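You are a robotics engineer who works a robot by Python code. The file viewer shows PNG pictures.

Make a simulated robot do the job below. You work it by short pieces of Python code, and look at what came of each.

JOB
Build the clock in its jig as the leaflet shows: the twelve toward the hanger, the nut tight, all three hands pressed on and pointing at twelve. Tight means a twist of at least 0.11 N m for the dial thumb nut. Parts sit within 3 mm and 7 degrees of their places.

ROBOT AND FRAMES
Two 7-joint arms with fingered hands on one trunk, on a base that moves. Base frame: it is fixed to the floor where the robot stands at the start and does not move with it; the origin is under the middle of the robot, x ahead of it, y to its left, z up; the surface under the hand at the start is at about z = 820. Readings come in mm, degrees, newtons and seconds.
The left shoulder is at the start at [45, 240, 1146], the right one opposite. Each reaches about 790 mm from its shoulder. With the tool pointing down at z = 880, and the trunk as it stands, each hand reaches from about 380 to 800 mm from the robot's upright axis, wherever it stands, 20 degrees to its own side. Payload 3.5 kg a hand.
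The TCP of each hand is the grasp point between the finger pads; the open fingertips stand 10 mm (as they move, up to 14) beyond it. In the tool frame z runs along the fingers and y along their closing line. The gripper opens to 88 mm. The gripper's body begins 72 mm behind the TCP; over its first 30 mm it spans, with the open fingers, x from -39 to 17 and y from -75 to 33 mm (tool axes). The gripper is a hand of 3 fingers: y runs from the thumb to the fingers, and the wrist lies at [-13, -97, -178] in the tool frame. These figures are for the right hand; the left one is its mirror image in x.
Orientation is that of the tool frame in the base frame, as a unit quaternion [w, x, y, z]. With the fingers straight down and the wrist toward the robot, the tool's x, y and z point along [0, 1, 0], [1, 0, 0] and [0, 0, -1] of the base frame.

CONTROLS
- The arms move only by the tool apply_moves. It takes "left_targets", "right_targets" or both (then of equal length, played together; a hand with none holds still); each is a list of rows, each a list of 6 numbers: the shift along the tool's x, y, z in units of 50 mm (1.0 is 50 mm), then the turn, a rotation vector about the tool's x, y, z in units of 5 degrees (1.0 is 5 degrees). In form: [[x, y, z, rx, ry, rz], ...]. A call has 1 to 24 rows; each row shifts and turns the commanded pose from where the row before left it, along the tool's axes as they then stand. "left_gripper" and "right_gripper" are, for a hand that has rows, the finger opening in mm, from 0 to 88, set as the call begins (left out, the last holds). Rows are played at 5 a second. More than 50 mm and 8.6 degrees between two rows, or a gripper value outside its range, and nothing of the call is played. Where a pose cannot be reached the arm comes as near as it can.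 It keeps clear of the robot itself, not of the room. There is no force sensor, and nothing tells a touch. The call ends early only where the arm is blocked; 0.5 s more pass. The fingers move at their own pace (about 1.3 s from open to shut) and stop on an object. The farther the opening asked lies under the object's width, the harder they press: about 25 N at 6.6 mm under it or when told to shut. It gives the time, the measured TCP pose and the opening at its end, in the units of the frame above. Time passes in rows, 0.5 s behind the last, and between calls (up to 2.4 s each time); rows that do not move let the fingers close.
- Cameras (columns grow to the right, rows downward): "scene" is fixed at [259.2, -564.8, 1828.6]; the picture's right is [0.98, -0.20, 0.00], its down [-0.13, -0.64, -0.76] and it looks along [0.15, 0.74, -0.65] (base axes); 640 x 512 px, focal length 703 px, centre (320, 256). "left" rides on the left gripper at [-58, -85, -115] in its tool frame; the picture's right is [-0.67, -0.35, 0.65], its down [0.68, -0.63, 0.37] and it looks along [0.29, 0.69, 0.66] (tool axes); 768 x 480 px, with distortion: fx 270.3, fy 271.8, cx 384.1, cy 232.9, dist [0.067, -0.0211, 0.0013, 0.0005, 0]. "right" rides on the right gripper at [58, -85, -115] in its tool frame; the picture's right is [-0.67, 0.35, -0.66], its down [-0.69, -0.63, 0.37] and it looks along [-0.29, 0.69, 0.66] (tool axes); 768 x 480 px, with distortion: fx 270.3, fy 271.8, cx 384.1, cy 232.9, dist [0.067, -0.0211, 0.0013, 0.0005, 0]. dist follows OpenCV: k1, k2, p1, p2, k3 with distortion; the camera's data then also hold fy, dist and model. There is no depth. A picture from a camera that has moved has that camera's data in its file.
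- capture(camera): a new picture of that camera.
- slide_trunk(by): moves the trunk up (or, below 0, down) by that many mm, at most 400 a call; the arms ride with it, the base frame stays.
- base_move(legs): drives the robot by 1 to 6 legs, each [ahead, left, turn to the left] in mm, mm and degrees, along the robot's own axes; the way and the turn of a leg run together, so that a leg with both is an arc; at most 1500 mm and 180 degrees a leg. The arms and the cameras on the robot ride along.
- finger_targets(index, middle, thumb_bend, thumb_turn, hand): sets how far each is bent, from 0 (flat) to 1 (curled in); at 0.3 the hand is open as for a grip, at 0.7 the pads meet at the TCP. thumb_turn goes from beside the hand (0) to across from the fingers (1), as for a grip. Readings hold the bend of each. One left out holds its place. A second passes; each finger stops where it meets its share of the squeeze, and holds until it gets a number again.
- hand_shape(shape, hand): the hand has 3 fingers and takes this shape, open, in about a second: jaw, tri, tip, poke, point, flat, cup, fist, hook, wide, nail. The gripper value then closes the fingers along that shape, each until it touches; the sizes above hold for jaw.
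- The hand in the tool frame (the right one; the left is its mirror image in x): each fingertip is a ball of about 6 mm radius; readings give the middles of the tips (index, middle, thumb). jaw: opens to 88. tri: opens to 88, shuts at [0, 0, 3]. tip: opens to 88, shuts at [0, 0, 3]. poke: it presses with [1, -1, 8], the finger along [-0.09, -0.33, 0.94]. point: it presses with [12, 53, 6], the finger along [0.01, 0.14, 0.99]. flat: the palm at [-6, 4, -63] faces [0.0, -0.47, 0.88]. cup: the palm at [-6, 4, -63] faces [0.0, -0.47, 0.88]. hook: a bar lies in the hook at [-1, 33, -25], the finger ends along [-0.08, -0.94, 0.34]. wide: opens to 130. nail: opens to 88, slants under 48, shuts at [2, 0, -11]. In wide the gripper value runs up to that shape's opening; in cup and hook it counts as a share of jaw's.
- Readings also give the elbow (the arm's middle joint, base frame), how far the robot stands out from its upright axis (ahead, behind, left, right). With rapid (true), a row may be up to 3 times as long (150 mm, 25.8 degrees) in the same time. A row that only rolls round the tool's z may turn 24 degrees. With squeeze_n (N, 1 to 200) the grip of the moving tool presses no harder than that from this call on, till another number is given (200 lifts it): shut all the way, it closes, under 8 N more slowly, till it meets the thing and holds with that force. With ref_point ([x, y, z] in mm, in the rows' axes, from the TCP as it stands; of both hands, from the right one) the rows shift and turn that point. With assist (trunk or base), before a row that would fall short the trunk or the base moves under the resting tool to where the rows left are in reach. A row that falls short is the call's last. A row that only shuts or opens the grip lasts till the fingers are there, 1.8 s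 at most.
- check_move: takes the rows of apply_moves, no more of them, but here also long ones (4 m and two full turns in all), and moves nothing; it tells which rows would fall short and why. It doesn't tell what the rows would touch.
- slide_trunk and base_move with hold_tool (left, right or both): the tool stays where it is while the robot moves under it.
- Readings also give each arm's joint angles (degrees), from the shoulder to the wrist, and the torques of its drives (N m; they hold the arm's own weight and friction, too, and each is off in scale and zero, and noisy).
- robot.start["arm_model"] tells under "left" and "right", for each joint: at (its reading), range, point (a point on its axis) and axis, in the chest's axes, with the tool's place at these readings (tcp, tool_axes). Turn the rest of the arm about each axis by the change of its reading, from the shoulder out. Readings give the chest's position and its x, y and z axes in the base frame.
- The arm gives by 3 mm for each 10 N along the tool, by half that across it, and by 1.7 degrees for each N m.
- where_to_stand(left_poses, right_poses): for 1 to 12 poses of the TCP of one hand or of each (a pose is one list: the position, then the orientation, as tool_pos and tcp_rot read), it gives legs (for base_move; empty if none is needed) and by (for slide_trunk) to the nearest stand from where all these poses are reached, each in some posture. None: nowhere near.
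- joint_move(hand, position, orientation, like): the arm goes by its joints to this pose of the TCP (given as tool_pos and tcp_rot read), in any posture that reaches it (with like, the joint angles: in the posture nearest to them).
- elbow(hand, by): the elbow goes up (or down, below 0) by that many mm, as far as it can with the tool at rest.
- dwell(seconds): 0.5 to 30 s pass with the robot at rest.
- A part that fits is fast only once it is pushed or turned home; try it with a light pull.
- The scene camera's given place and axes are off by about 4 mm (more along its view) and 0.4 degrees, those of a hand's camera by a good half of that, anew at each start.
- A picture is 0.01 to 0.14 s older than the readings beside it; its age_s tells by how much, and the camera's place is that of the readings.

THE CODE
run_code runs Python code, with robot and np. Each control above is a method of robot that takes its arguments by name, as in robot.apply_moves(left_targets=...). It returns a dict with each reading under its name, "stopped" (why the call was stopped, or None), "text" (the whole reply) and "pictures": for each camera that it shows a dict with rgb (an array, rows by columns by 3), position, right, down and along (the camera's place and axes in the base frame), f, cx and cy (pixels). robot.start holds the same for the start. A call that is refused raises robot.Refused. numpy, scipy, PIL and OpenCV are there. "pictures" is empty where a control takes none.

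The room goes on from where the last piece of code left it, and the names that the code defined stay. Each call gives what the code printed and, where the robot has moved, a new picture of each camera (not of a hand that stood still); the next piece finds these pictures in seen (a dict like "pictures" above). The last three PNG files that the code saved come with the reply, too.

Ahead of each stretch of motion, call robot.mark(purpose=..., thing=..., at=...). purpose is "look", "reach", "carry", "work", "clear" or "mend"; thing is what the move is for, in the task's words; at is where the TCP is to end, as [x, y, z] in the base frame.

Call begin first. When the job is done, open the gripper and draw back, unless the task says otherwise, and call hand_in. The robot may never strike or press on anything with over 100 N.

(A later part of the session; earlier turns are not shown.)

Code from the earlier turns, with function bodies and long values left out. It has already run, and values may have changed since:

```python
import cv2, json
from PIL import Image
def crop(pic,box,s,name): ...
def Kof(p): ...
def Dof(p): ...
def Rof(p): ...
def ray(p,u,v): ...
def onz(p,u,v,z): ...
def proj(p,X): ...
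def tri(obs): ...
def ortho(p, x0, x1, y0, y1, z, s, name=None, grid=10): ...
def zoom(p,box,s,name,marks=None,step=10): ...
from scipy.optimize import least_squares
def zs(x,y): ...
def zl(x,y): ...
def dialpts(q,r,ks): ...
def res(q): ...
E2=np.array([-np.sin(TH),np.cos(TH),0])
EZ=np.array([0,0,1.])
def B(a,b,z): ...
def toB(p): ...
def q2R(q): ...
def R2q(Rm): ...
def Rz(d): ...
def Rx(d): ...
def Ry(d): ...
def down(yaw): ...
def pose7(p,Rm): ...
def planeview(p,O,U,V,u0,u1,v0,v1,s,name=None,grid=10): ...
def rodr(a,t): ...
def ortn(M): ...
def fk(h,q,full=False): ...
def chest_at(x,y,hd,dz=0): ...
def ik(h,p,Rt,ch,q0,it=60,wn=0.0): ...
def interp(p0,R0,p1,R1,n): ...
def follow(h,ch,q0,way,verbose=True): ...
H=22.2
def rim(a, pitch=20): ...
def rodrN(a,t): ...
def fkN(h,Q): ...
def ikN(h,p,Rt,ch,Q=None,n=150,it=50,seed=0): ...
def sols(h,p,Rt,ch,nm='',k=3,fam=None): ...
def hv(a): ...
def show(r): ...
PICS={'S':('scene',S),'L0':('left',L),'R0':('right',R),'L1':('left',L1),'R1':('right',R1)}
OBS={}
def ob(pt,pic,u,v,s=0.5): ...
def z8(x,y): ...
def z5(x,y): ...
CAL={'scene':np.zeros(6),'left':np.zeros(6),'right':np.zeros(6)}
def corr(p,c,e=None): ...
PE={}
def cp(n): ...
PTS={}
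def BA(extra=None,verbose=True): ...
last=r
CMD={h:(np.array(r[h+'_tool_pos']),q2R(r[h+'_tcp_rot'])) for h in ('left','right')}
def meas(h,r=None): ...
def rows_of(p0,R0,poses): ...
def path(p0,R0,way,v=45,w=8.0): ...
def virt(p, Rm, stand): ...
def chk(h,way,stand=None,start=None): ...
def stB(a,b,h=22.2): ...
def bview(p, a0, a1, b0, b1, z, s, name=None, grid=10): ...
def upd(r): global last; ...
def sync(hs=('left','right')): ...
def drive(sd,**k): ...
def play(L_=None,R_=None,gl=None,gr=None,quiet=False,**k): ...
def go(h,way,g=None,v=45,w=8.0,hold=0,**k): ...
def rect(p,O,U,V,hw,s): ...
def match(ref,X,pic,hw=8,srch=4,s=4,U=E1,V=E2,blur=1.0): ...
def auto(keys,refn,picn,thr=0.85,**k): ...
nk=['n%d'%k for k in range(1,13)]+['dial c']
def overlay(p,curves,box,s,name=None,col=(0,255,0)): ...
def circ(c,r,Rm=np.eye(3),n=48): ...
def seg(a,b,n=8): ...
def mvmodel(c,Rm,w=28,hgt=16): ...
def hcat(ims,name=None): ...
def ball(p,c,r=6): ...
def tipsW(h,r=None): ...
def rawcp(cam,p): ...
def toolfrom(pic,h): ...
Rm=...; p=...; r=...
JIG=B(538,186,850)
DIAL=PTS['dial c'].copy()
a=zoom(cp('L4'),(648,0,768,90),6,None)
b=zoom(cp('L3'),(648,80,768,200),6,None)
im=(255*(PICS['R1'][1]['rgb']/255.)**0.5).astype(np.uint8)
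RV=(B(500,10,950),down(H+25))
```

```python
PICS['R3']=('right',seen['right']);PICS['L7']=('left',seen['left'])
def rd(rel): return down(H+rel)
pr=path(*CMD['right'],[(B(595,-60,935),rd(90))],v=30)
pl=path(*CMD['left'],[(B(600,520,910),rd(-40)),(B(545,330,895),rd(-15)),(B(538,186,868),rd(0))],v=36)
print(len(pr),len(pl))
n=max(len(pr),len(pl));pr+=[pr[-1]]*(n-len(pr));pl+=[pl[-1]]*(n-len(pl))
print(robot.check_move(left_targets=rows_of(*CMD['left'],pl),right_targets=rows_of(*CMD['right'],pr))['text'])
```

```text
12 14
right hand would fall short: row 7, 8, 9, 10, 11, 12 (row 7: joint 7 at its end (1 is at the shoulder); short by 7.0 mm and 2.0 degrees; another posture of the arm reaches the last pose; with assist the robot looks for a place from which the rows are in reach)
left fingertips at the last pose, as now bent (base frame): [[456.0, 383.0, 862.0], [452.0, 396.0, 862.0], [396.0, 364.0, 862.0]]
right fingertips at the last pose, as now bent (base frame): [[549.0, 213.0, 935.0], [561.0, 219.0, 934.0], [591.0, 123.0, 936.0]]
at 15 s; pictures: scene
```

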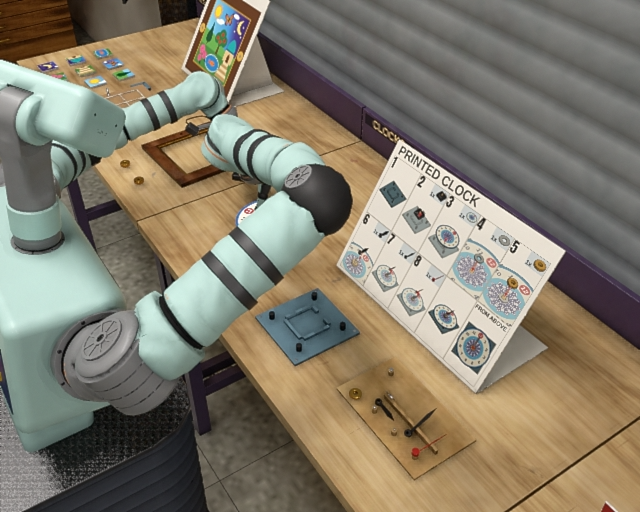

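```python
CH=(np.array(last['chest position']),ortn(np.array(last['chest axes']).T))
def listing(h,p,Rm,nm,ch=None):
    Q,err,pts=ikN(h,p,Rm,ch or CH,n=400);ok=err<1;Q=Q[ok];pts=pts[ok]
    for sg in (-1,1):
        out=[]
        for ez in (950,1050,1150,1230):
            m=np.where((np.sign(Q[:,5])==sg)&(abs(pts[:,3,2]-ez)<25)&(Q[:,2]<20))[0]
            if len(m): i=m[np.argmin(abs(pts[m,3,2]-ez))];out.append('%d:%s'%(ez,np.round(Q[i,4:]).astype(int).tolist()))
        print(nm,sg,' '.join(out))
for nm_,p in (('tray',B(550,-80,840)),('jig',JIG)):
    for y in (-120,-90,-45,0,45,90,135): listing('right',p,rd(y),'%s %4d'%(nm_,y))
```

```text
tray -120 -1 1050:[141, -162, -118] 1150:[131, -127, -141] 1230:[143, -82, -170]
tray -120 1 1150:[-135, 123, -49] 1230:[-96, 91, -37]
tray  -90 -1 1050:[120, -161, -145] 1150:[110, -127, -160] 1230:[111, -95, -170]
tray  -90 1 1050:[162, 157, -103] 1150:[-151, 119, -64] 1230:[-122, 90, -45]
tray  -45 -1 950:[65, -135, 134] 1050:[72, -120, 147] 1150:[74, -102, 154] 1230:[72, -79, 162]
tray  -45 1 950:[139, 137, -152] 1230:[-153, 80, -63]
tray    0 -1 950:[58, -92, 65] 1050:[57, -76, 80] 1150:[50, -59, 98] 1230:[36, -46, 120]
tray    0 1 1150:[-162, 59, -113]
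tray   45 -1 950:[90, -88, 3] 1050:[93, -56, 3] 1150:[96, -29, -1] 1230:[162, -3, -66]
tray   45 1 950:[-139, 85, 134] 1050:[-117, 56, 153] 1150:[-100, 31, 164] 1230:[-59, 6, 149]
tray   90 -1 950:[120, -121, -29] 1050:[131, -84, -48] 1150:[152, -59, -70] 1230:[-162, -49, -108]
tray   90 1 950:[-143, 122, 67] 1050:[-98, 85, 84] 1150:[-59, 59, 78] 1230:[-17, 48, 53]
tray  135 -1 1050:[148, -124, -68] 1150:[162, -97, -91] 1230:[-162, -82, -122]
tray  135 1 1050:[-119, 124, 26] 1150:[-71, 94, 28] 1230:[-28, 82, 11]
jig -120 -1 1150:[155, -125, -132]
jig -120 1 1150:[-110, 123, -39] 1230:[-56, 99, -43]
jig  -90 -1 1150:[135, -128, -145] 1230:[150, -93, -170]
jig  -90 1 1150:[-132, 125, -55] 1230:[-80, 90, -46]
jig  -45 -1 1050:[103, -157, -168]
jig  -45 1 1050:[162, 148, -110] 1150:[-155, 116, -76] 1230:[-125, 88, -56]
jig    0 -1 950:[57, -122, 111] 1050:[66, -107, 127] 1150:[68, -89, 137] 1230:[68, -71, 146]
jig    0 1 950:[152, 122, -153] 1150:[-162, 87, -92] 1230:[-151, 70, -72]
jig   45 -1 950:[64, -89, 46] 1050:[64, -68, 60] 1150:[56, -46, 77] 1230:[42, -33, 98]
jig   45 1 1050:[-153, 67, -157] 1150:[-148, 50, -133] 1230:[-154, 32, -98]
jig   90 -1 950:[98, -94, -9] 1050:[106, -64, -15] 1150:[125, -35, -31] 1230:[162, -21, -64]
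jig   90 1 950:[-141, 96, 113] 1050:[-108, 64, 130] 1150:[-76, 37, 132] 1230:[-17, 20, 96]
jig  135 -1 950:[127, -162, -18] 1050:[135, -102, -53] 1150:[162, -74, -78] 1230:[-143, -67, -113]
jig  135 1 950:[162, 162, 17] 1050:[-107, 101, 64] 1150:[-56, 73, 60] 1230:[0, 67, 30]
at 15 s; pictures: none, as the robot has not moved
```

```python
def bestq(h,p,Rm,sg,ez,ch=None):
    Q,err,pts=ikN(h,p,Rm,ch or CH,n=400);m=np.where((err<1)&(np.sign(Q[:,5])==sg)&(Q[:,2]<20))[0];i=m[np.argmin(abs(pts[m,3,2]-ez))];return Q[i]
def jsim(h,q1,n=13):
    q0=np.array(last[h+'_joint angles']);Q=np.linspace(q0,q1,n);p,Rm,pts,_=fkN(h,Q)
    for i in range(n):
        w=CH[1]@p[i]+CH[0];print(np.round(toB(w)),'z axis',toB(CH[1]@Rm[i][:,2]),'wrist',np.round(toB(CH[1]@pts[i,5]+CH[0])),'elb',np.round(toB(CH[1]@pts[i,3]+CH[0])))
RV=(B(590,-60,940),rd(90))
q1=bestq('right',*RV,-1,1080);print(q1);jsim('right',q1)
```

```text
[  55.22   61.14  -33.78   83.29  136.94 -100.49  -32.45]
[ 534.  261. 1065.] z axis [-0. -0. -1.] wrist [ 437.  249. 1243.] elb [ 416.  -30. 1310.]
[ 489.  299. 1055.] z axis [-0.35  0.29 -0.89] wrist [ 459.  233. 1245.] elb [ 425.  -49. 1287.]
[ 459.  339. 1088.] z axis [-0.57  0.58 -0.58] wrist [ 483.  213. 1245.] elb [ 432.  -69. 1263.]
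[ 463.  366. 1151.] z axis [-0.58  0.81 -0.12] wrist [ 506.  190. 1242.] elb [ 435.  -89. 1239.]
[ 511.  363. 1220.] z axis [-0.34  0.88  0.33] wrist [ 529.  162. 1236.] elb [ 435. -109. 1216.]
[ 591.  325. 1267.] z axis [0.07 0.77 0.63] wrist [ 551.  130. 1227.] elb [ 432. -129. 1192.]
[ 681.  257. 1270.] z axis [0.52 0.52 0.68] wrist [ 570.   96. 1216.] elb [ 426. -149. 1170.]
[ 752.  172. 1226.] z axis [0.86 0.21 0.46] wrist [ 586.   58. 1202.] elb [ 417. -168. 1150.]
[ 785.   90. 1149.] z axis [ 1.   -0.06  0.07] wrist [ 599.   18. 1186.] elb [ 405. -187. 1130.]
[ 773.   25. 1063.] z axis [ 0.9  -0.22 -0.37] wrist [ 607.  -25. 1169.] elb [ 390. -205. 1113.]
[725. -17. 992.] z axis [ 0.64 -0.24 -0.73] wrist [ 610.  -68. 1152.] elb [ 374. -222. 1098.]
[658. -42. 950.] z axis [ 0.31 -0.15 -0.94] wrist [ 609. -113. 1134.] elb [ 355. -238. 1086.]
[590. -60. 940.] z axis [-0.  0. -1.] wrist [ 603. -157. 1118.] elb [ 335. -254. 1076.]
at 15 s; pictures: none, as the robot has not moved
```

```python
for RV in [(B(480,-60,1010),rd(45)),(B(490,-60,1000),rd(20))]:
    q1=bestq('right',*RV,-1,1130);print(q1);jsim('right',q1)
```

```text
[ 27.01  85.46  -6.74 128.74 113.16 -75.38  24.37]
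[ 534.  261. 1065.] z axis [-0. -0. -1.] wrist [ 437.  249. 1243.] elb [ 416.  -30. 1310.]
[ 478.  290. 1053.] z axis [-0.36  0.33 -0.87] wrist [ 451.  221. 1242.] elb [ 427.  -63. 1278.]
[ 436.  315. 1083.] z axis [-0.57  0.63 -0.53] wrist [ 465.  189. 1239.] elb [ 432.  -96. 1246.]
[ 424.  325. 1141.] z axis [-0.56  0.83 -0.06] wrist [ 478.  154. 1235.] elb [ 429. -129. 1215.]
[ 448.  312. 1205.] z axis [-0.31  0.88  0.36] wrist [ 488.  115. 1228.] elb [ 419. -161. 1186.]
[ 498.  274. 1253.] z axis [0.09 0.78 0.61] wrist [ 494.   74. 1219.] elb [ 403. -192. 1160.]
[ 558.  217. 1270.] z axis [0.51 0.59 0.63] wrist [ 495.   33. 1210.] elb [ 382. -221. 1138.]
[ 611.  150. 1252.] z axis [0.84 0.37 0.41] wrist [ 491.   -6. 1201.] elb [ 356. -247. 1122.]
[ 641.   84. 1207.] z axis [0.98 0.17 0.05] wrist [ 483.  -43. 1194.] elb [ 327. -270. 1112.]
[ 640.   28. 1148.] z axis [ 0.93  0.05 -0.36] wrist [ 470.  -75. 1188.] elb [ 296. -290. 1108.]
[ 609.  -14. 1088.] z axis [ 0.71 -0.01 -0.7 ] wrist [ 454. -102. 1186.] elb [ 266. -306. 1110.]
[ 553.  -43. 1039.] z axis [ 0.38 -0.01 -0.93] wrist [ 437. -123. 1186.] elb [ 237. -318. 1118.]
[ 480.  -60. 1010.] z axis [-0.  0. -1.] wrist [ 420. -138. 1188.] elb [ 211. -327. 1132.]
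[ 31.22  83.95 -12.34 135.12  95.1  -83.05  62.19]
[ 534.  261. 1065.] z axis [-0. -0. -1.] wrist [ 437.  249. 1243.] elb [ 416.  -30. 1310.]
[ 481.  292. 1053.] z axis [-0.33  0.35 -0.88] wrist [ 448.  222. 1240.] elb [ 427.  -62. 1280.]
[ 439.  319. 1079.] z axis [-0.53  0.66 -0.53] wrist [ 459.  192. 1237.] elb [ 432.  -94. 1249.]
[ 425.  331. 1132.] z axis [-0.5   0.86 -0.08] wrist [ 468.  159. 1231.] elb [ 430. -126. 1219.]
[ 443.  321. 1192.] z axis [-0.25  0.91  0.33] wrist [ 476.  123. 1225.] elb [ 421. -157. 1191.]
[ 486.  288. 1238.] z axis [0.15 0.82 0.56] wrist [ 479.   87. 1217.] elb [ 406. -187. 1165.]
[ 540.  237. 1256.] z axis [0.56 0.63 0.54] wrist [ 479.   50. 1208.] elb [ 387. -215. 1144.]
[ 589.  176. 1243.] z axis [0.86 0.4  0.31] wrist [ 474.   14. 1199.] elb [ 363. -240. 1127.]
[ 620.  113. 1204.] z axis [ 0.98  0.21 -0.05] wrist [ 465.  -19. 1191.] elb [ 336. -264. 1116.]
[ 624.   55. 1148.] z axis [ 0.9   0.08 -0.43] wrist [ 453.  -48. 1185.] elb [ 307. -284. 1110.]
[ 600.    7. 1090.] z axis [ 0.67  0.02 -0.74] wrist [ 438.  -72. 1181.] elb [ 277. -300. 1110.]
[ 554.  -31. 1038.] z axis [ 0.35 -0.   -0.94] wrist [ 421.  -92. 1178.] elb [ 249. -313. 1116.]
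[ 490.  -60. 1000.] z axis [ 0.  0. -1.] wrist [ 403. -105. 1178.] elb [ 223. -323. 1127.]
at 15 s; pictures: none, as the robot has not moved
```

```python
RV=(B(480,-60,1010),rd(45));q1=bestq('right',*RV,-1,1130)
robot.mark(purpose='reach',thing='washer',at=list(B(590,-60,935)))
r=robot.joint_move(hand='right',position=[float(v) for v in RV[0]],orientation=[float(v) for v in R2q(RV[1])],like=[float(v) for v in q1]);upd(r);show(r)
CMD['right']=RV
PICS['R4']=('right',robot.capture(camera='right')['pictures']['right'])
pr=path(*CMD['right'],[(B(590,-60,935),rd(90))],v=20,w=6)
pl=path(*CMD['left'],[(B(600,520,910),rd(-40)),(B(545,330,895),rd(-15)),(B(538,186,868),rd(0))],v=36)
n=max(len(pr),len(pl));pr+=[pr[-1]]*(n-len(pr));pl+=[pl[-1]]*(n-len(pl))
t=robot.check_move(left_targets=rows_of(*CMD['left'],pl),right_targets=rows_of(*CMD['right'],pr))['text'];print(t)
if t.startswith('every') and not r['stopped']:
    robot.mark(purpose='carry',thing='clock movement',at=list(B(538,186,868)))
    r=play(pl,pr)
```

```text
t 20.1 stopped None base [-8.9, 216.8, 22.0] chest [4.6, 224.9, 1144.1]
left [368.9, 805.1, 913.3] yaw -29.2 z [ 0.  0. -1.] w 48.8 q [46.6, 62.4, -19.0, 69.4, 118.6, -89.4, -22.5] el [29.0, 748.1, 1052.9]
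right [465.7, 126.2, 1009.5] yaw 67.5 z [ 0. -0. -1.] w 87.7 q [27.1, 88.7, -6.7, 129.0, 114.8, -72.6, 22.8] el [312.3, -226.8, 1145.1]
every row is in reach
left fingertips at the last pose, as now bent (base frame): [[456.0, 383.0, 862.0], [451.0, 396.0, 862.0], [397.0, 363.0, 863.0]]
right fingertips at the last pose, as now bent (base frame): [[546.0, 211.0, 933.0], [558.0, 217.0, 932.0], [588.0, 121.0, 934.0]]
t 24.1 chest [4.5, 225.0, 1144.8]
left [427.9 376.1 864.8] B [538.29 186.54 864.8 ] err [ 0.06  0.61 -3.2 ] rot err [0.22 0.13 0.23] w 49.3 
   q [58.7, 18.8, -56.1, 107.1, 63.1, -127.6, 119.7] el [180.1, 584.2, 968.7] tips [[-4.9, 30.7, 3.7], [9.2, 30.4, 3.0], [0.2, -33.0, 2.3]]
right [569.7 166.  935. ] B [590.19 -61.56 935.  ] err [ 0.77 -1.37  0.  ] rot err [ 0.18  0.27 -0.19] w 87.7 
   q [52.8, 58.8, -27.8, 84.0, 135.6, -105.2, -29.1] el [401.5, -103.3, 1056.1] tips [[5.4, 49.0, 2.7], [-9.1, 49.7, 2.7], [0.2, -49.9, 0.5]]
at 24 s; pictures: scene, right, left
```

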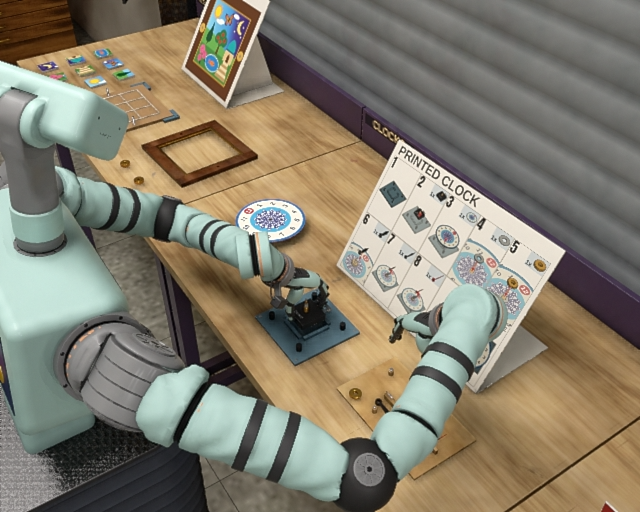

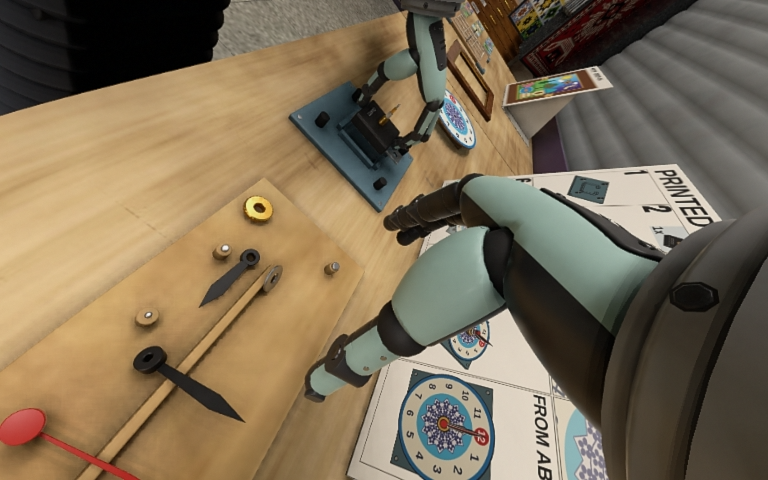

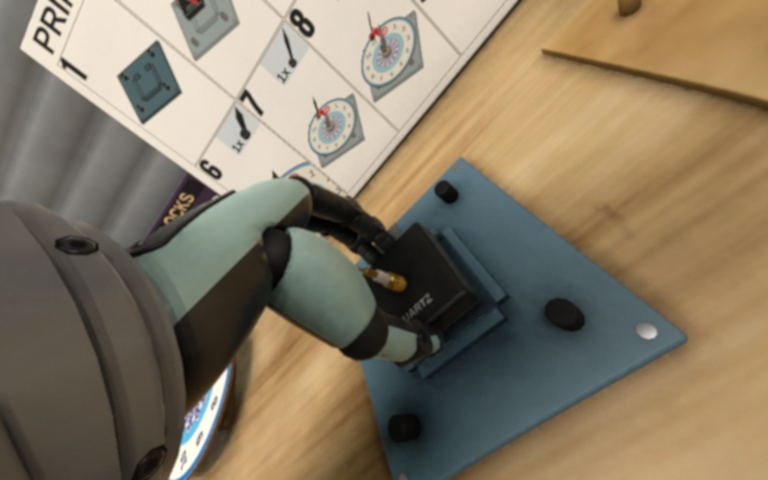

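```python
PICS['L8']=('left',seen['left']);PICS['R5']=('right',seen['right'])
zoom(cp('L8'),(350,150,700,480),3.5,'a.png',step=20);
zoom(cp('R5'),(280,70,430,220),8,'b.png');
zoom(cp('R3'),(170,275,360,480),5.5,'c.png');
```

```text
at 24 s; pictures: a.png, b.png, c.png
```

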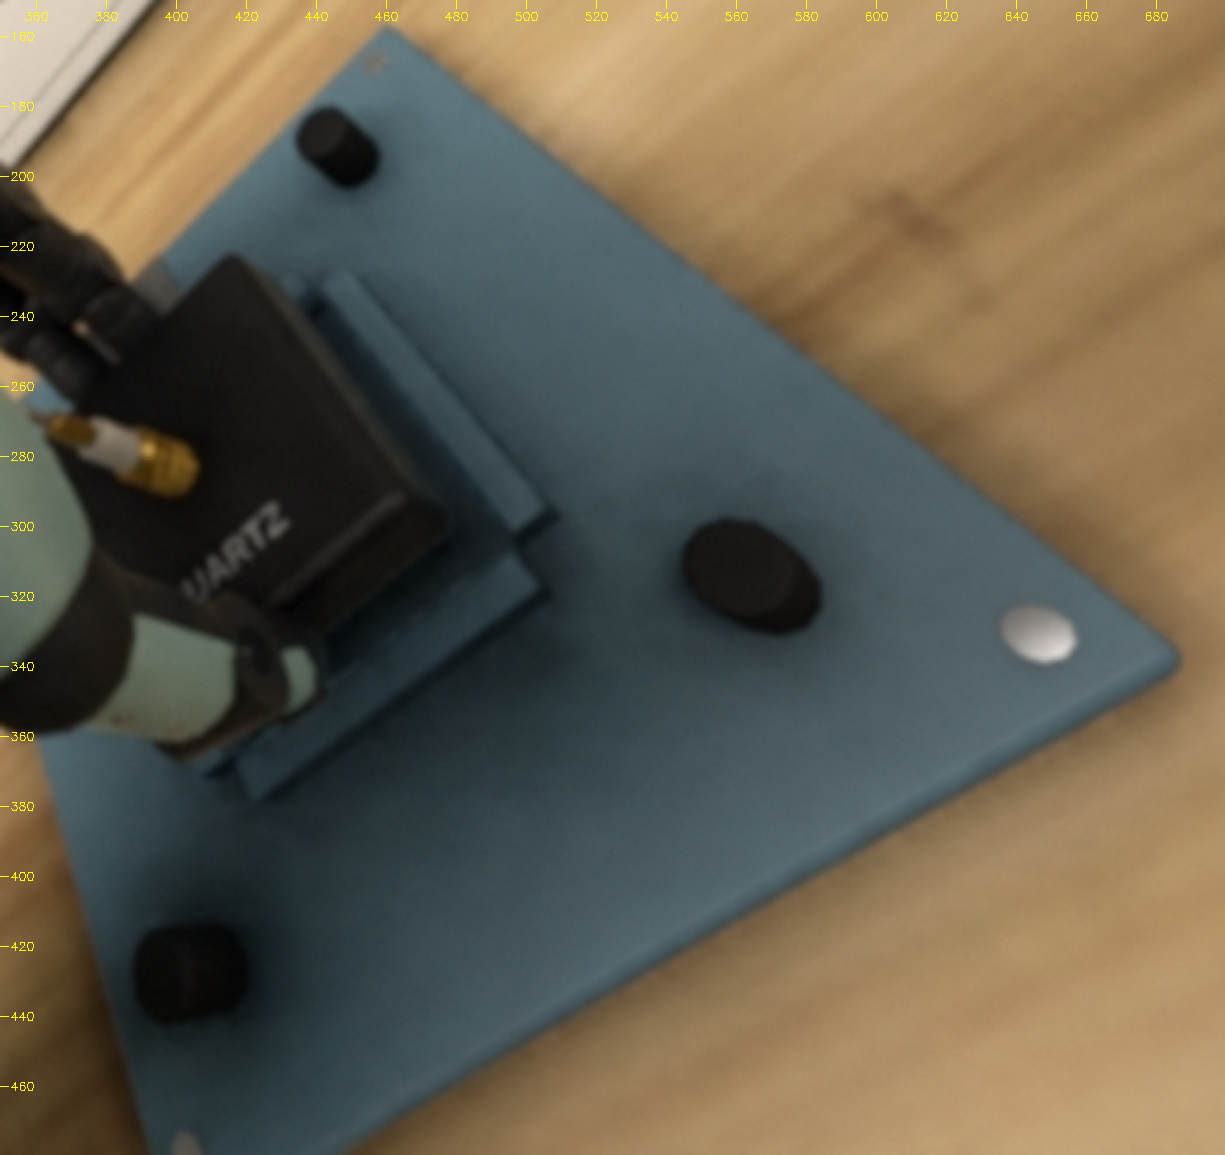

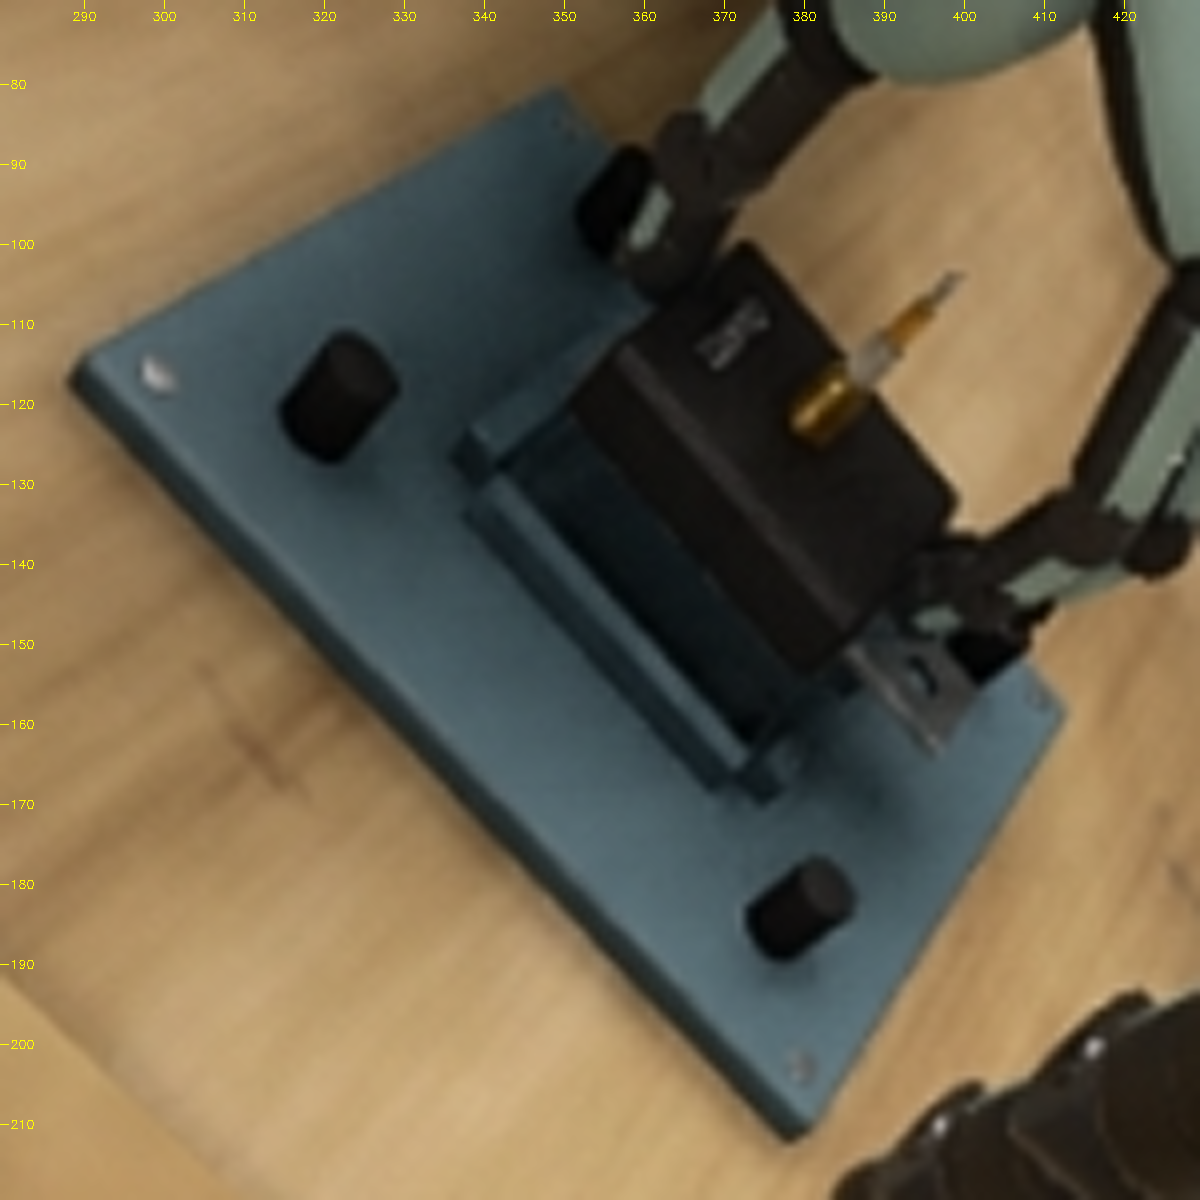

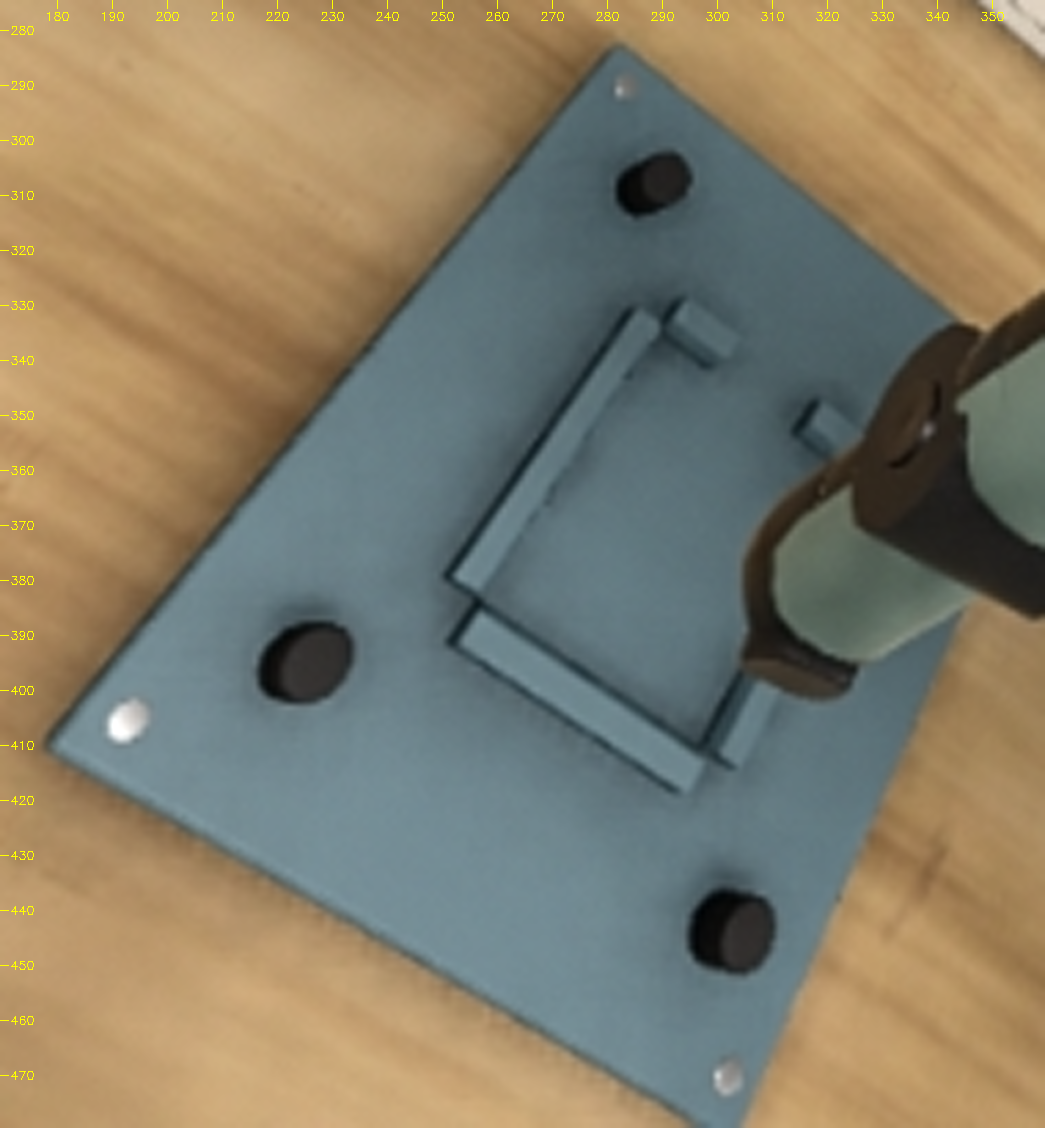

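```python
for pc,d in {'L8':{'pFR':(441.7,187.3),'pNR':(560.3,311.7),'sFR':(457,167.7),'sNR':(646.3,330.7)},
 'R5':{'sNR':(299.3,116.2),'sFR':(379.5,202.8),'sNL':(350,84.7),'sFL':(408.8,156.3),'pNR':(324.5,115.8),'pFR':(382.6,180.3)},
 'R3':{'sFL':(283.3,290.2),'sNL':(192.7,405.4),'sNR':(301.8,470.2),'pFL':(290.7,306.8),'pNL':(226.8,394.8),'pNR':(305.3,444)}}.items():
    for k,uv in d.items(): ob(k,pc,*uv)
ob('tip8','L8',357,266.5,.8);ob('tip8','R5',399,103.3)
for pn in ('R3','L7','L6'): auto(nk,'L2',pn,0.8,hw=7,srch=4)
import inspect
PSIG=np.array([.7,.7,.7,.12,.12,.12])
def BA(extra=None,verbose=True):
    names=[k for k in OBS if len(OBS[k])>=2];pics=[n for n in PICS if any(n in OBS[k] for k in names)];cams=['scene','left','right']
    X0=[tri([(cp(n),u,v) for n,(u,v,s) in OBS[k].items()])[0] for k in names]
    x0=np.r_[np.concatenate([CAL[c] for c in cams]),np.concatenate([PE.get(n,np.zeros(6)) for n in pics]),np.ravel(X0)]
    idx={n:np.array([(i,*OBS[k][n]) for i,k in enumerate(names) if n in OBS[k]]) for n in pics}
    o1=18;o2=18+6*len(pics)
    def res(x):
        X=x[o2:].reshape(-1,3);out=[x[:6]/[3,3,5,.3,.3,.3],x[6:12]/[1.5,1.5,2,.2,.2,.2],x[12:18]/[1.5,1.5,2,.2,.2,.2]]
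        for j,n in enumerate(pics):
            cam,p=PICS[n];e=x[o1+6*j:o1+6*j+6];ci=cams.index(cam)
            out.append(e/(PSIG if cam!='scene' else 1e-3))
            a=idx[n];uv=proj(corr(p,x[6*ci:6*ci+6],e),X[a[:,0].astype(int)]);out.append(((uv-a[:,1:3])/a[:,3:4]).ravel())
        if extra: out.append(np.array(extra(dict(zip(names,X)),dict(zip(cams,x[:18].reshape(3,6))))))
        return np.concatenate(out)
    s=least_squares(res,x0,loss='soft_l1',f_scale=2,x_scale='jac',max_nfev=15);x=s.x
    for i,c in enumerate(cams):CAL[c]=x[6*i:6*i+6]
    for j,n in enumerate(pics):PE[n]=x[o1+6*j:o1+6*j+6]
    for i,k in enumerate(names):PTS[k]=x[o2+3*i:o2+3*i+3]
    if verbose: print('rms',np.sqrt(np.mean(s.fun**2)),CAL)
def rep(keys):
    for k in keys: v=PTS[k];print('%-12s'%k,toB(v),{n:round(float(np.linalg.norm(proj(cp(n),v)[0]-o[:2])),1) for n,o in OBS[k].items()})
BA();rep(['sFR','sFL','sNR','sNL','pFR','pFL','pNR','pNL','tip8','shaft tip','hang hole','dial c','tray c3']);print({k:v.round(2).tolist() for k,v in PE.items() if k[0]!='S'})
JC=np.mean([PTS[k] for k in ('sFR','sFL','sNR','sNL')],0);d=PTS['sFR']+PTS['sFL']-PTS['sNR']-PTS['sNL'];d2=PTS['sNL']+PTS['sFL']-PTS['sNR']-PTS['sFR']
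print(toB(JC),np.degrees(np.arctan2(d[1],d[0])),np.degrees(np.arctan2(d2[1],d2[0]))-90)
```

```text
n1 R3 [-0.52  1.71] 0.98; n2 R3 [-0.58  1.83] 0.94; n3 R3 [-0.43  1.96] 0.95; n5 R3 [-0.36  1.93] 0.94; n6 R3 [-0.34  1.76] 0.95; n8 R3 [-0.26  1.85] 0.97; n9 R3 [-0.15  2.12] 0.98; n10 R3 [-0.32  1.49] 0.97; n12 R3 [-0.61  1.29] 0.96; dial c R3 [-0.49  1.61] 0.97; 
n1 L7 [-1.19  1.53] 0.99; n3 L7 [-1.44  1.6 ] 0.99; n5 L7 [-1.62  2.03] 0.98; n6 L7 [-1.57  2.22] 0.99; n8 L7 [-1.23  2.03] 0.99; n9 L7 [-1.02  1.91] 1.0; n10 L7 [-1.04  1.9 ] 0.98; n12 L7 [-1.21  1.6 ] 0.97; dial c L7 [-1.27  2.08] 0.99; 
n3 L6 [-0.04  1.24] 0.94; n5 L6 [0.03 1.87] 0.95; n6 L6 [0.21 1.98] 0.97; 
rms 0.4011812454199797 {'scene': array([-0.62, -1.36, -2.77, -0.1 ,  0.23, -0.15]), 'left': array([-2.09,  1.  ,  0.53,  0.06, -0.05,  0.1 ]), 'right': array([ 0.87,  1.34,  4.22, -0.17,  0.18,  0.07])}
sFR          [604.87 119.31 829.01] {'L0': 0.1, 'R1': 0.2, 'S': 0.5, 'R0': 0.1, 'S2': 0.3, 'L8': 0.3, 'R5': 0.2}
sFL          [605.54 253.56 829.89] {'L0': 0.6, 'R1': 0.3, 'L1': 1.0, 'S2': 0.5, 'R5': 0.7, 'R3': 0.3}
sNR          [470.7  119.78 829.06] {'L0': 0.2, 'R1': 0.3, 'S': 0.5, 'L8': 0.1, 'R5': 0.3, 'R3': 0.2}
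sNL          [471.24 253.8  829.42] {'L0': 0.2, 'R1': 0.4, 'L1': 0.8, 'S': 0.8, 'R5': 0.7, 'R3': 0.1}
pFR          [587.62 136.23 843.63] {'R1': 0.3, 'L1': 0.4, 'L0': 0.2, 'S': 0.2, 'L8': 0.2, 'R5': 0.2}
pFL          [588.42 236.15 843.55] {'R1': 0.2, 'L1': 0.4, 'L0': 0.2, 'R3': 0.4}
pNR          [488.14 136.76 843.07] {'R1': 0.3, 'L0': 0.3, 'L8': 0.1, 'R5': 0.1, 'R3': 0.2}
pNL          [488.42 236.27 842.69] {'R1': 0.2, 'L1': 0.5, 'L0': 0.3, 'S': 0.4, 'R3': 0.6}
tip8         [535.63 185.39 899.86] {'L8': 0.6, 'R5': 0.6}
shaft tip    [877.07 535.57 871.04] {'S': 0.2, 'L0': 0.1, 'L1': 1.0, 'L3': 0.1}
hang hole    [889.27 495.65 824.24] {'L3': 0.2, 'R2': 0.1, 'L2': 0.3, 'R1': 0.2}
dial c       [639.73 496.39 843.48] {'S': 0.2, 'L0': 0.0, 'L1': 0.1, 'R1': 0.1, 'L2': 0.1, 'R3': 0.1, 'L7': 0.1}
tray c3      [631.96  25.71 823.93] {'L0': 0.4, 'R0': 0.3}
{'L0': [-0.49, 0.14, 0.48, 0.02, -0.07, -0.02], 'R0': [0.06, 0.37, 0.31, -0.04, 0.03, -0.04], 'L1': [0.14, -0.05, -0.12, 0.04, 0.01, 0.01], 'R1': [-0.31, -0.4, 0.47, 0.04, -0.04, -0.03], 'R2': [0.09, -0.11, -0.16, 0.04, -0.0, 0.04], 'L2': [0.1, 0.56, -0.15, -0.06, 0.03, 0.09], 'L3': [0.56, 0.15, -0.1, -0.02, 0.06, -0.01], 'L6': [-0.09, -0.05, -0.17, 0.01, -0.0, -0.02], 'R3': [0.8, 0.54, -0.22, -0.09, 0.08, 0.03], 'L7': [-0.22, -0.25, 0.05, 0.03, -0.04, -0.02], 'L8': [-0.37, -0.26, 0.1, 0.01, -0.01, 0.01], 'R5': [-0.37, -0.1, -0.02, -0.02, 0.0, 0.02]}
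[538.09 186.61 829.34] 22.04777863916021 21.942125489934668
at 24 s; pictures: none, as the robot has not moved
```

```python
from scipy.spatial import ConvexHull
def rbox(w=28,hgt=15.5,r=2.5):
    S_=np.random.default_rng(0).normal(size=(400,3));S_/=np.linalg.norm(S_,axis=1,keepdims=True)
    return np.concatenate([np.array([a*(w-r),b*(w-r),z])+r*S_ for a in(1,-1) for b in (1,-1) for z in (r,hgt-r)])
def hullpts(p,X):
    uv=proj(p,X);h=ConvexHull(uv);return uv[h.vertices]
def drawhull(p,X,box,s,extra=[]):
    im=overlay(p,extra,box,s,None,(255,0,255));uv=(hullpts(p,X)-[box[0],box[1]]+.5)*s-.5
    cv2.polylines(im,[np.round(uv*16).astype(np.int32)],True,(0,255,0),1,cv2.LINE_AA,4);return im
def fence(c,yaw,z=835):
    o=[]
    for a0,a1,b0,b1 in [(-36.3,-30,-28.5,28.5),(-28.5,28.5,30,36.3),(-28.5,28.5,-36.3,-30),(30,36.3,13,28.5),(30,36.3,-28.5,-13)]:
        q=np.array([[a0,b0,0],[a1,b0,0],[a1,b1,0],[a0,b1,0],[a0,b0,0]]);o.append(np.array([c[0],c[1],z])+q@Rz(yaw).T)
    return o
c=PTS['tip8']-[0,0,49];X=c+rbox()@Rz(22).T
ex=[seg(c+[0,0,15.5],c+[0,0,49]),circ(c+[0,0,15.5],4)]+fence(JC,22)
a=drawhull(cp('L8'),X,(345,210,520,385),5,ex);b=drawhull(cp('R5'),X,(330,90,410,175),9,ex)
Image.fromarray(a).save('a.png');Image.fromarray(b).save('b.png')
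```

```text
at 24 s; pictures: a.png, b.png
```

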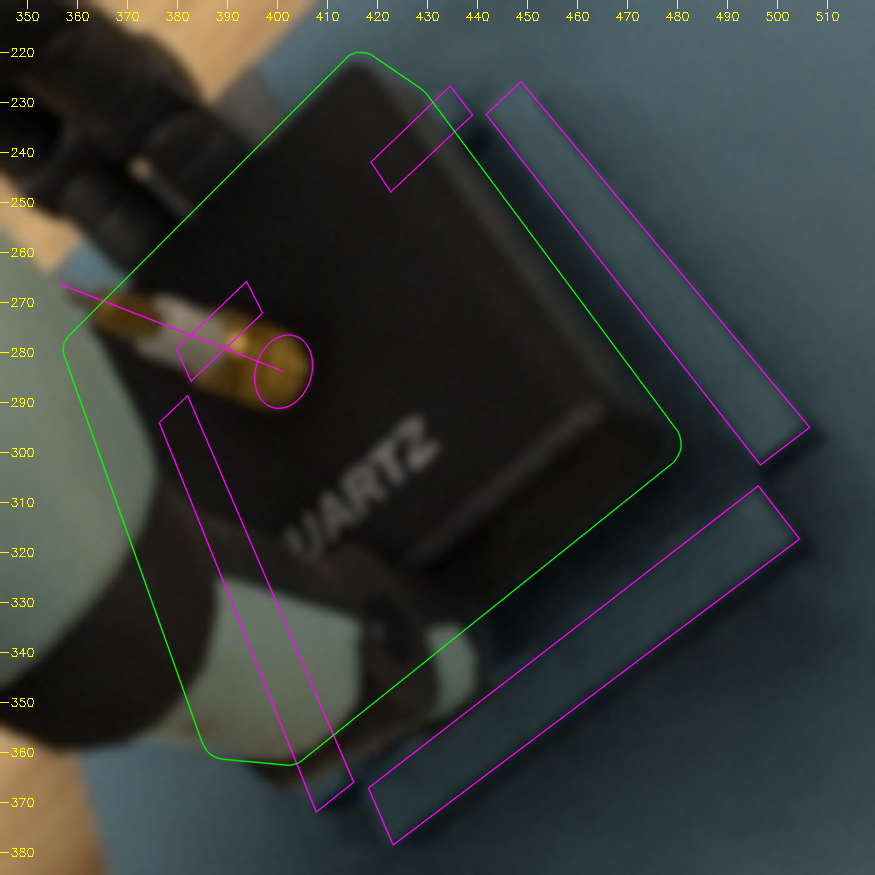

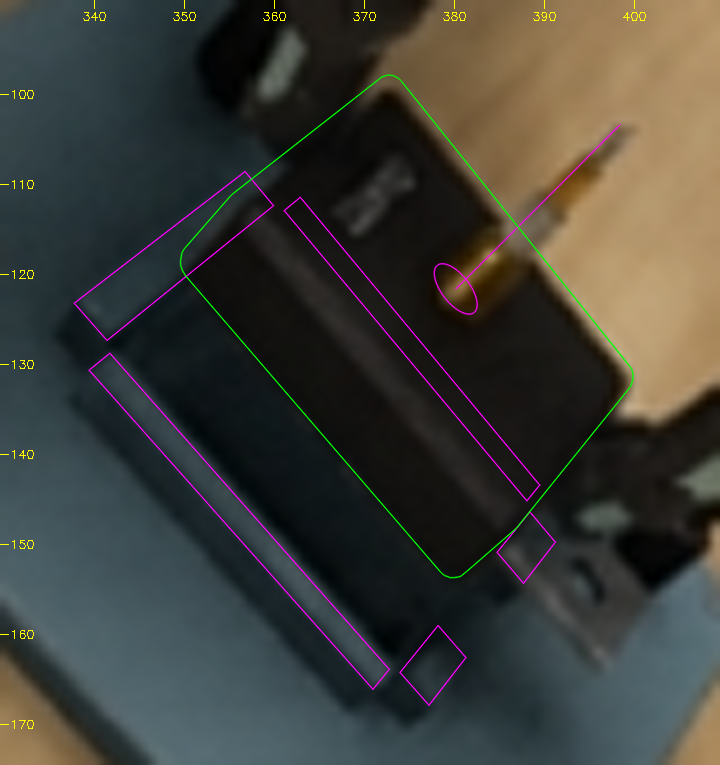

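```python
robot.mark(purpose='carry',thing='clock movement',at=list(B(540,187,843.5)))
p,Rm=CMD['left'];Rn=Rz(-0.3)@Rm
r=go('left',[(p+B(1.9,0.7,-9),Rn,9),(p+B(1.9,0.7,-21),Rn,4)],hold=1)
PICS['L9']=('left',robot.capture(camera='left')['pictures']['left']);PICS['R6']=('right',robot.capture(camera='right')['pictures']['right']);PE['R6']=PE['R5']
hcat([zoom(cp('L9'),(345,200,530,385),4,None),zoom(cp('R6'),(325,95,405,180),8,None)],'a.png');
```

```text
t 25.5 chest [4.1, 224.9, 1144.9]
left [428.4 377.2 844.8] B [539.16 187.37 844.8 ] err [-0.93  0.34 -2.2 ] rot err [0.32 0.06 0.02] w 49.9 
   q [57.6, 19.4, -58.1, 105.4, 58.9, -122.1, 116.8] el [174.9, 586.0, 964.8] tips [[-4.9, 30.7, 3.7], [8.6, 31.2, 2.7], [-0.3, -33.5, 2.8]]
at 26 s; pictures: scene, left, a.png
```

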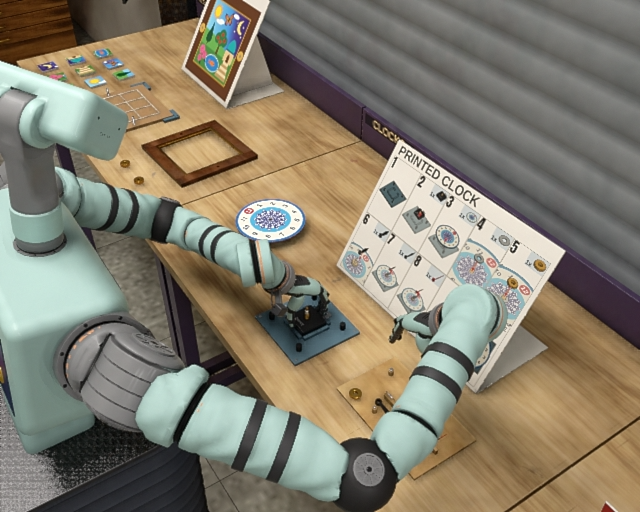

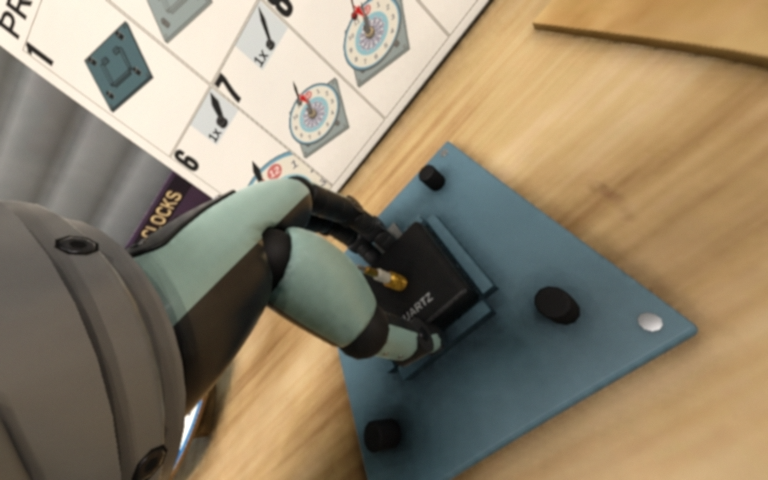

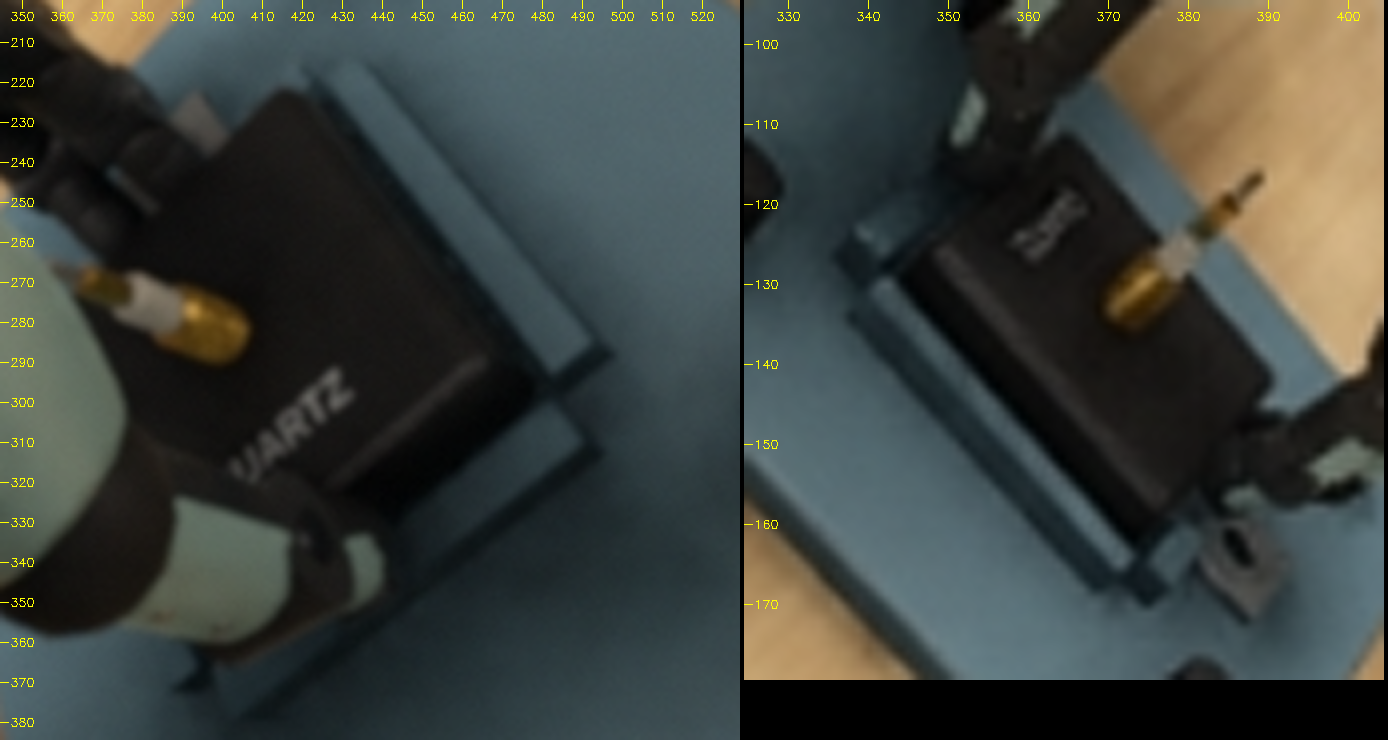

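```python
print(toB(tri([(cp('L9'),357,266),(cp('R6'),389,116.3)])[0]))
o,d=ray(cp('R6'),389,116.3);print(toB(o+d*(186.3-o@E2)/(d@E2)))
p,Rm=CMD['left']
r=go('left',[(p+B(0.5,0,-1.3),Rm)],quiet=True)
robot.mark(purpose='clear',thing='clock movement',at=list(B(540,187,905)))
p,Rm=CMD['left']
r=go('left',[(p,Rm),(p+B(0,0,1),Rm),(p+B(0,0,3),Rm),(p+B(0,0,15),Rm,12),(p+B(0,0,60),Rm,25)],g=70)
PICS['L10']=('left',robot.capture(camera='left')['pictures']['left']);PICS['R7']=('right',robot.capture(camera='right')['pictures']['right']);PE['R7']=PE['R5']
hcat([zoom(cp('L10'),(390,240,540,400),4,None),zoom(cp('R7'),(325,95,405,180),8,None)],'a.png');
```

```text
[538.26 187.51 879.16]
[538.29 186.3  879.86]
t 28.4 chest [4.6, 224.8, 1144.8]
left [429.1 375.9 903.1] B [539.32 185.9  903.1 ] err [-0.7  -1.15 -2.6 ] rot err [0.06 0.09 0.02] w 70.2 
   q [60.8, 17.7, -51.3, 109.0, 70.8, -136.2, 122.2] el [192.8, 577.1, 977.7] tips [[-6.6, 40.4, 2.3], [9.5, 41.1, 3.0], [-0.2, -42.3, 3.4]]
at 28 s; pictures: scene, left, a.png
```

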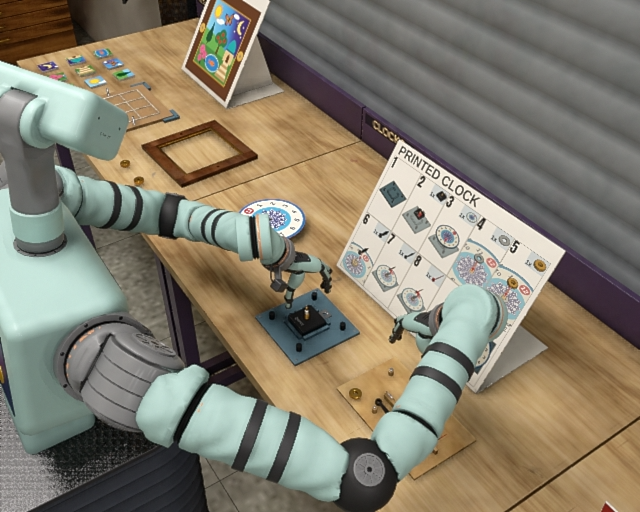

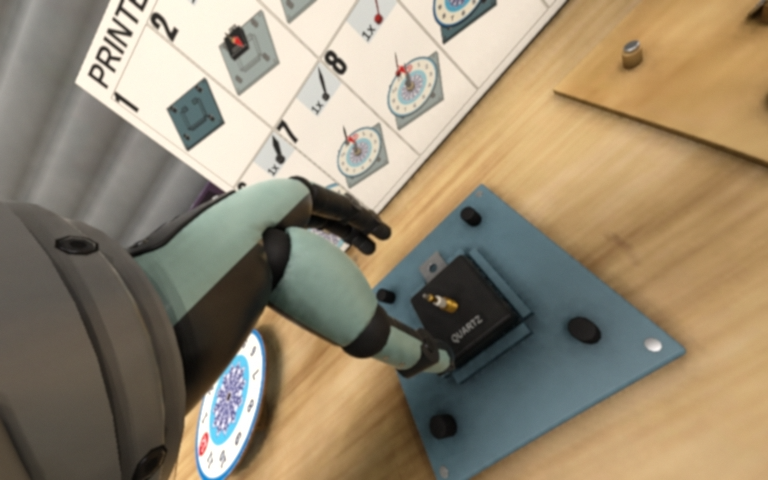

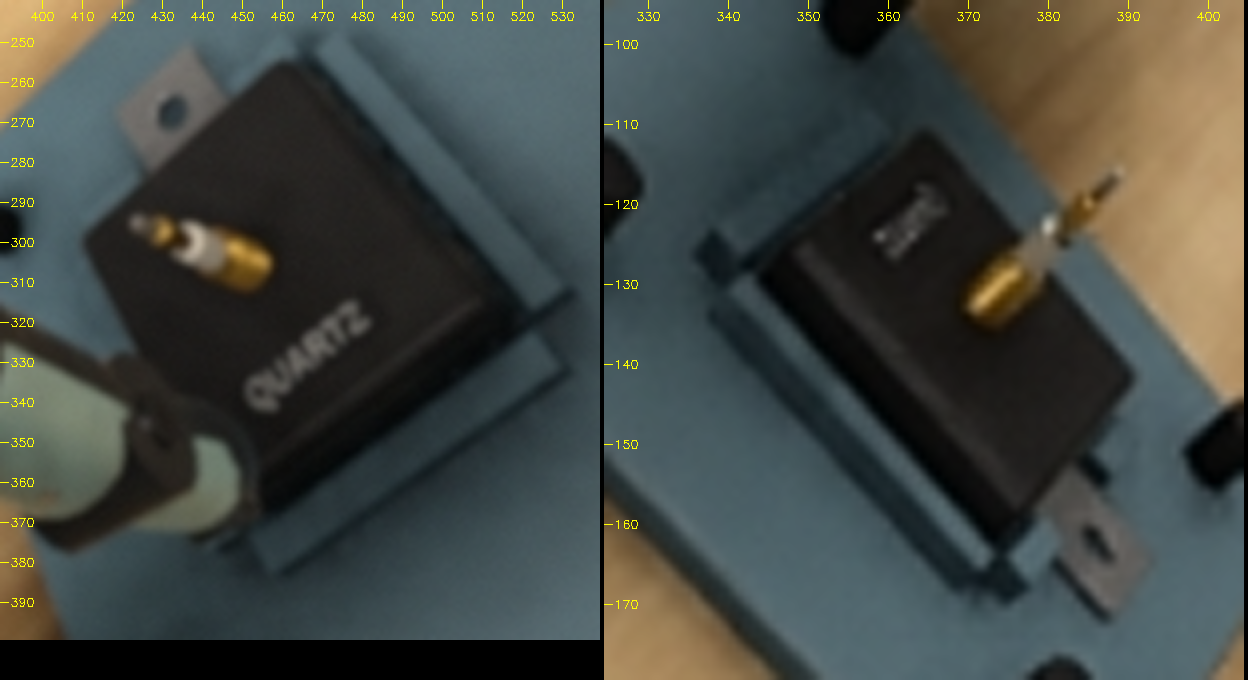

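```python
def darkc(p,uv,rad=9,bright=False):
    g=p['rgb'].astype(float).mean(2);u,v=int(round(uv[0])),int(round(uv[1]));s=g[v-rad:v+rad+1,u-rad:u+rad+1]
    return s
zoom(cp('L10'),(370,170,700,480),3.5,'a.png',step=20);
def sideview(p,c,name=None,hw=14,z0=838,z1=886,s=14):
    d=np.array(c)-p['position'];d[2]=0;d/=np.linalg.norm(d);U=np.array([d[1],-d[0],0])
    return planeview(p,[c[0],c[1],0],U,-EZ,-hw,hw,-z1,-z0,s,name,grid=4)
SH=B(538.3,187.2,0)
hcat([sideview(cp('R7'),SH),sideview(cp('L10'),SH),sideview(rawcp('scene',seen['scene']),SH)],'b.png')
def gam(p,g=0.5): q=dict(p);q['rgb']=(255*(p['rgb']/255.)**g).astype(np.uint8);return q
hcat([zoom(gam(cp('L9')),(165,350,245,480),6,None),zoom(gam(cp('R5')),(435,85,490,165),9,None)],'c.png');
```

```text
at 28 s; pictures: a.png, b.png, c.png
```

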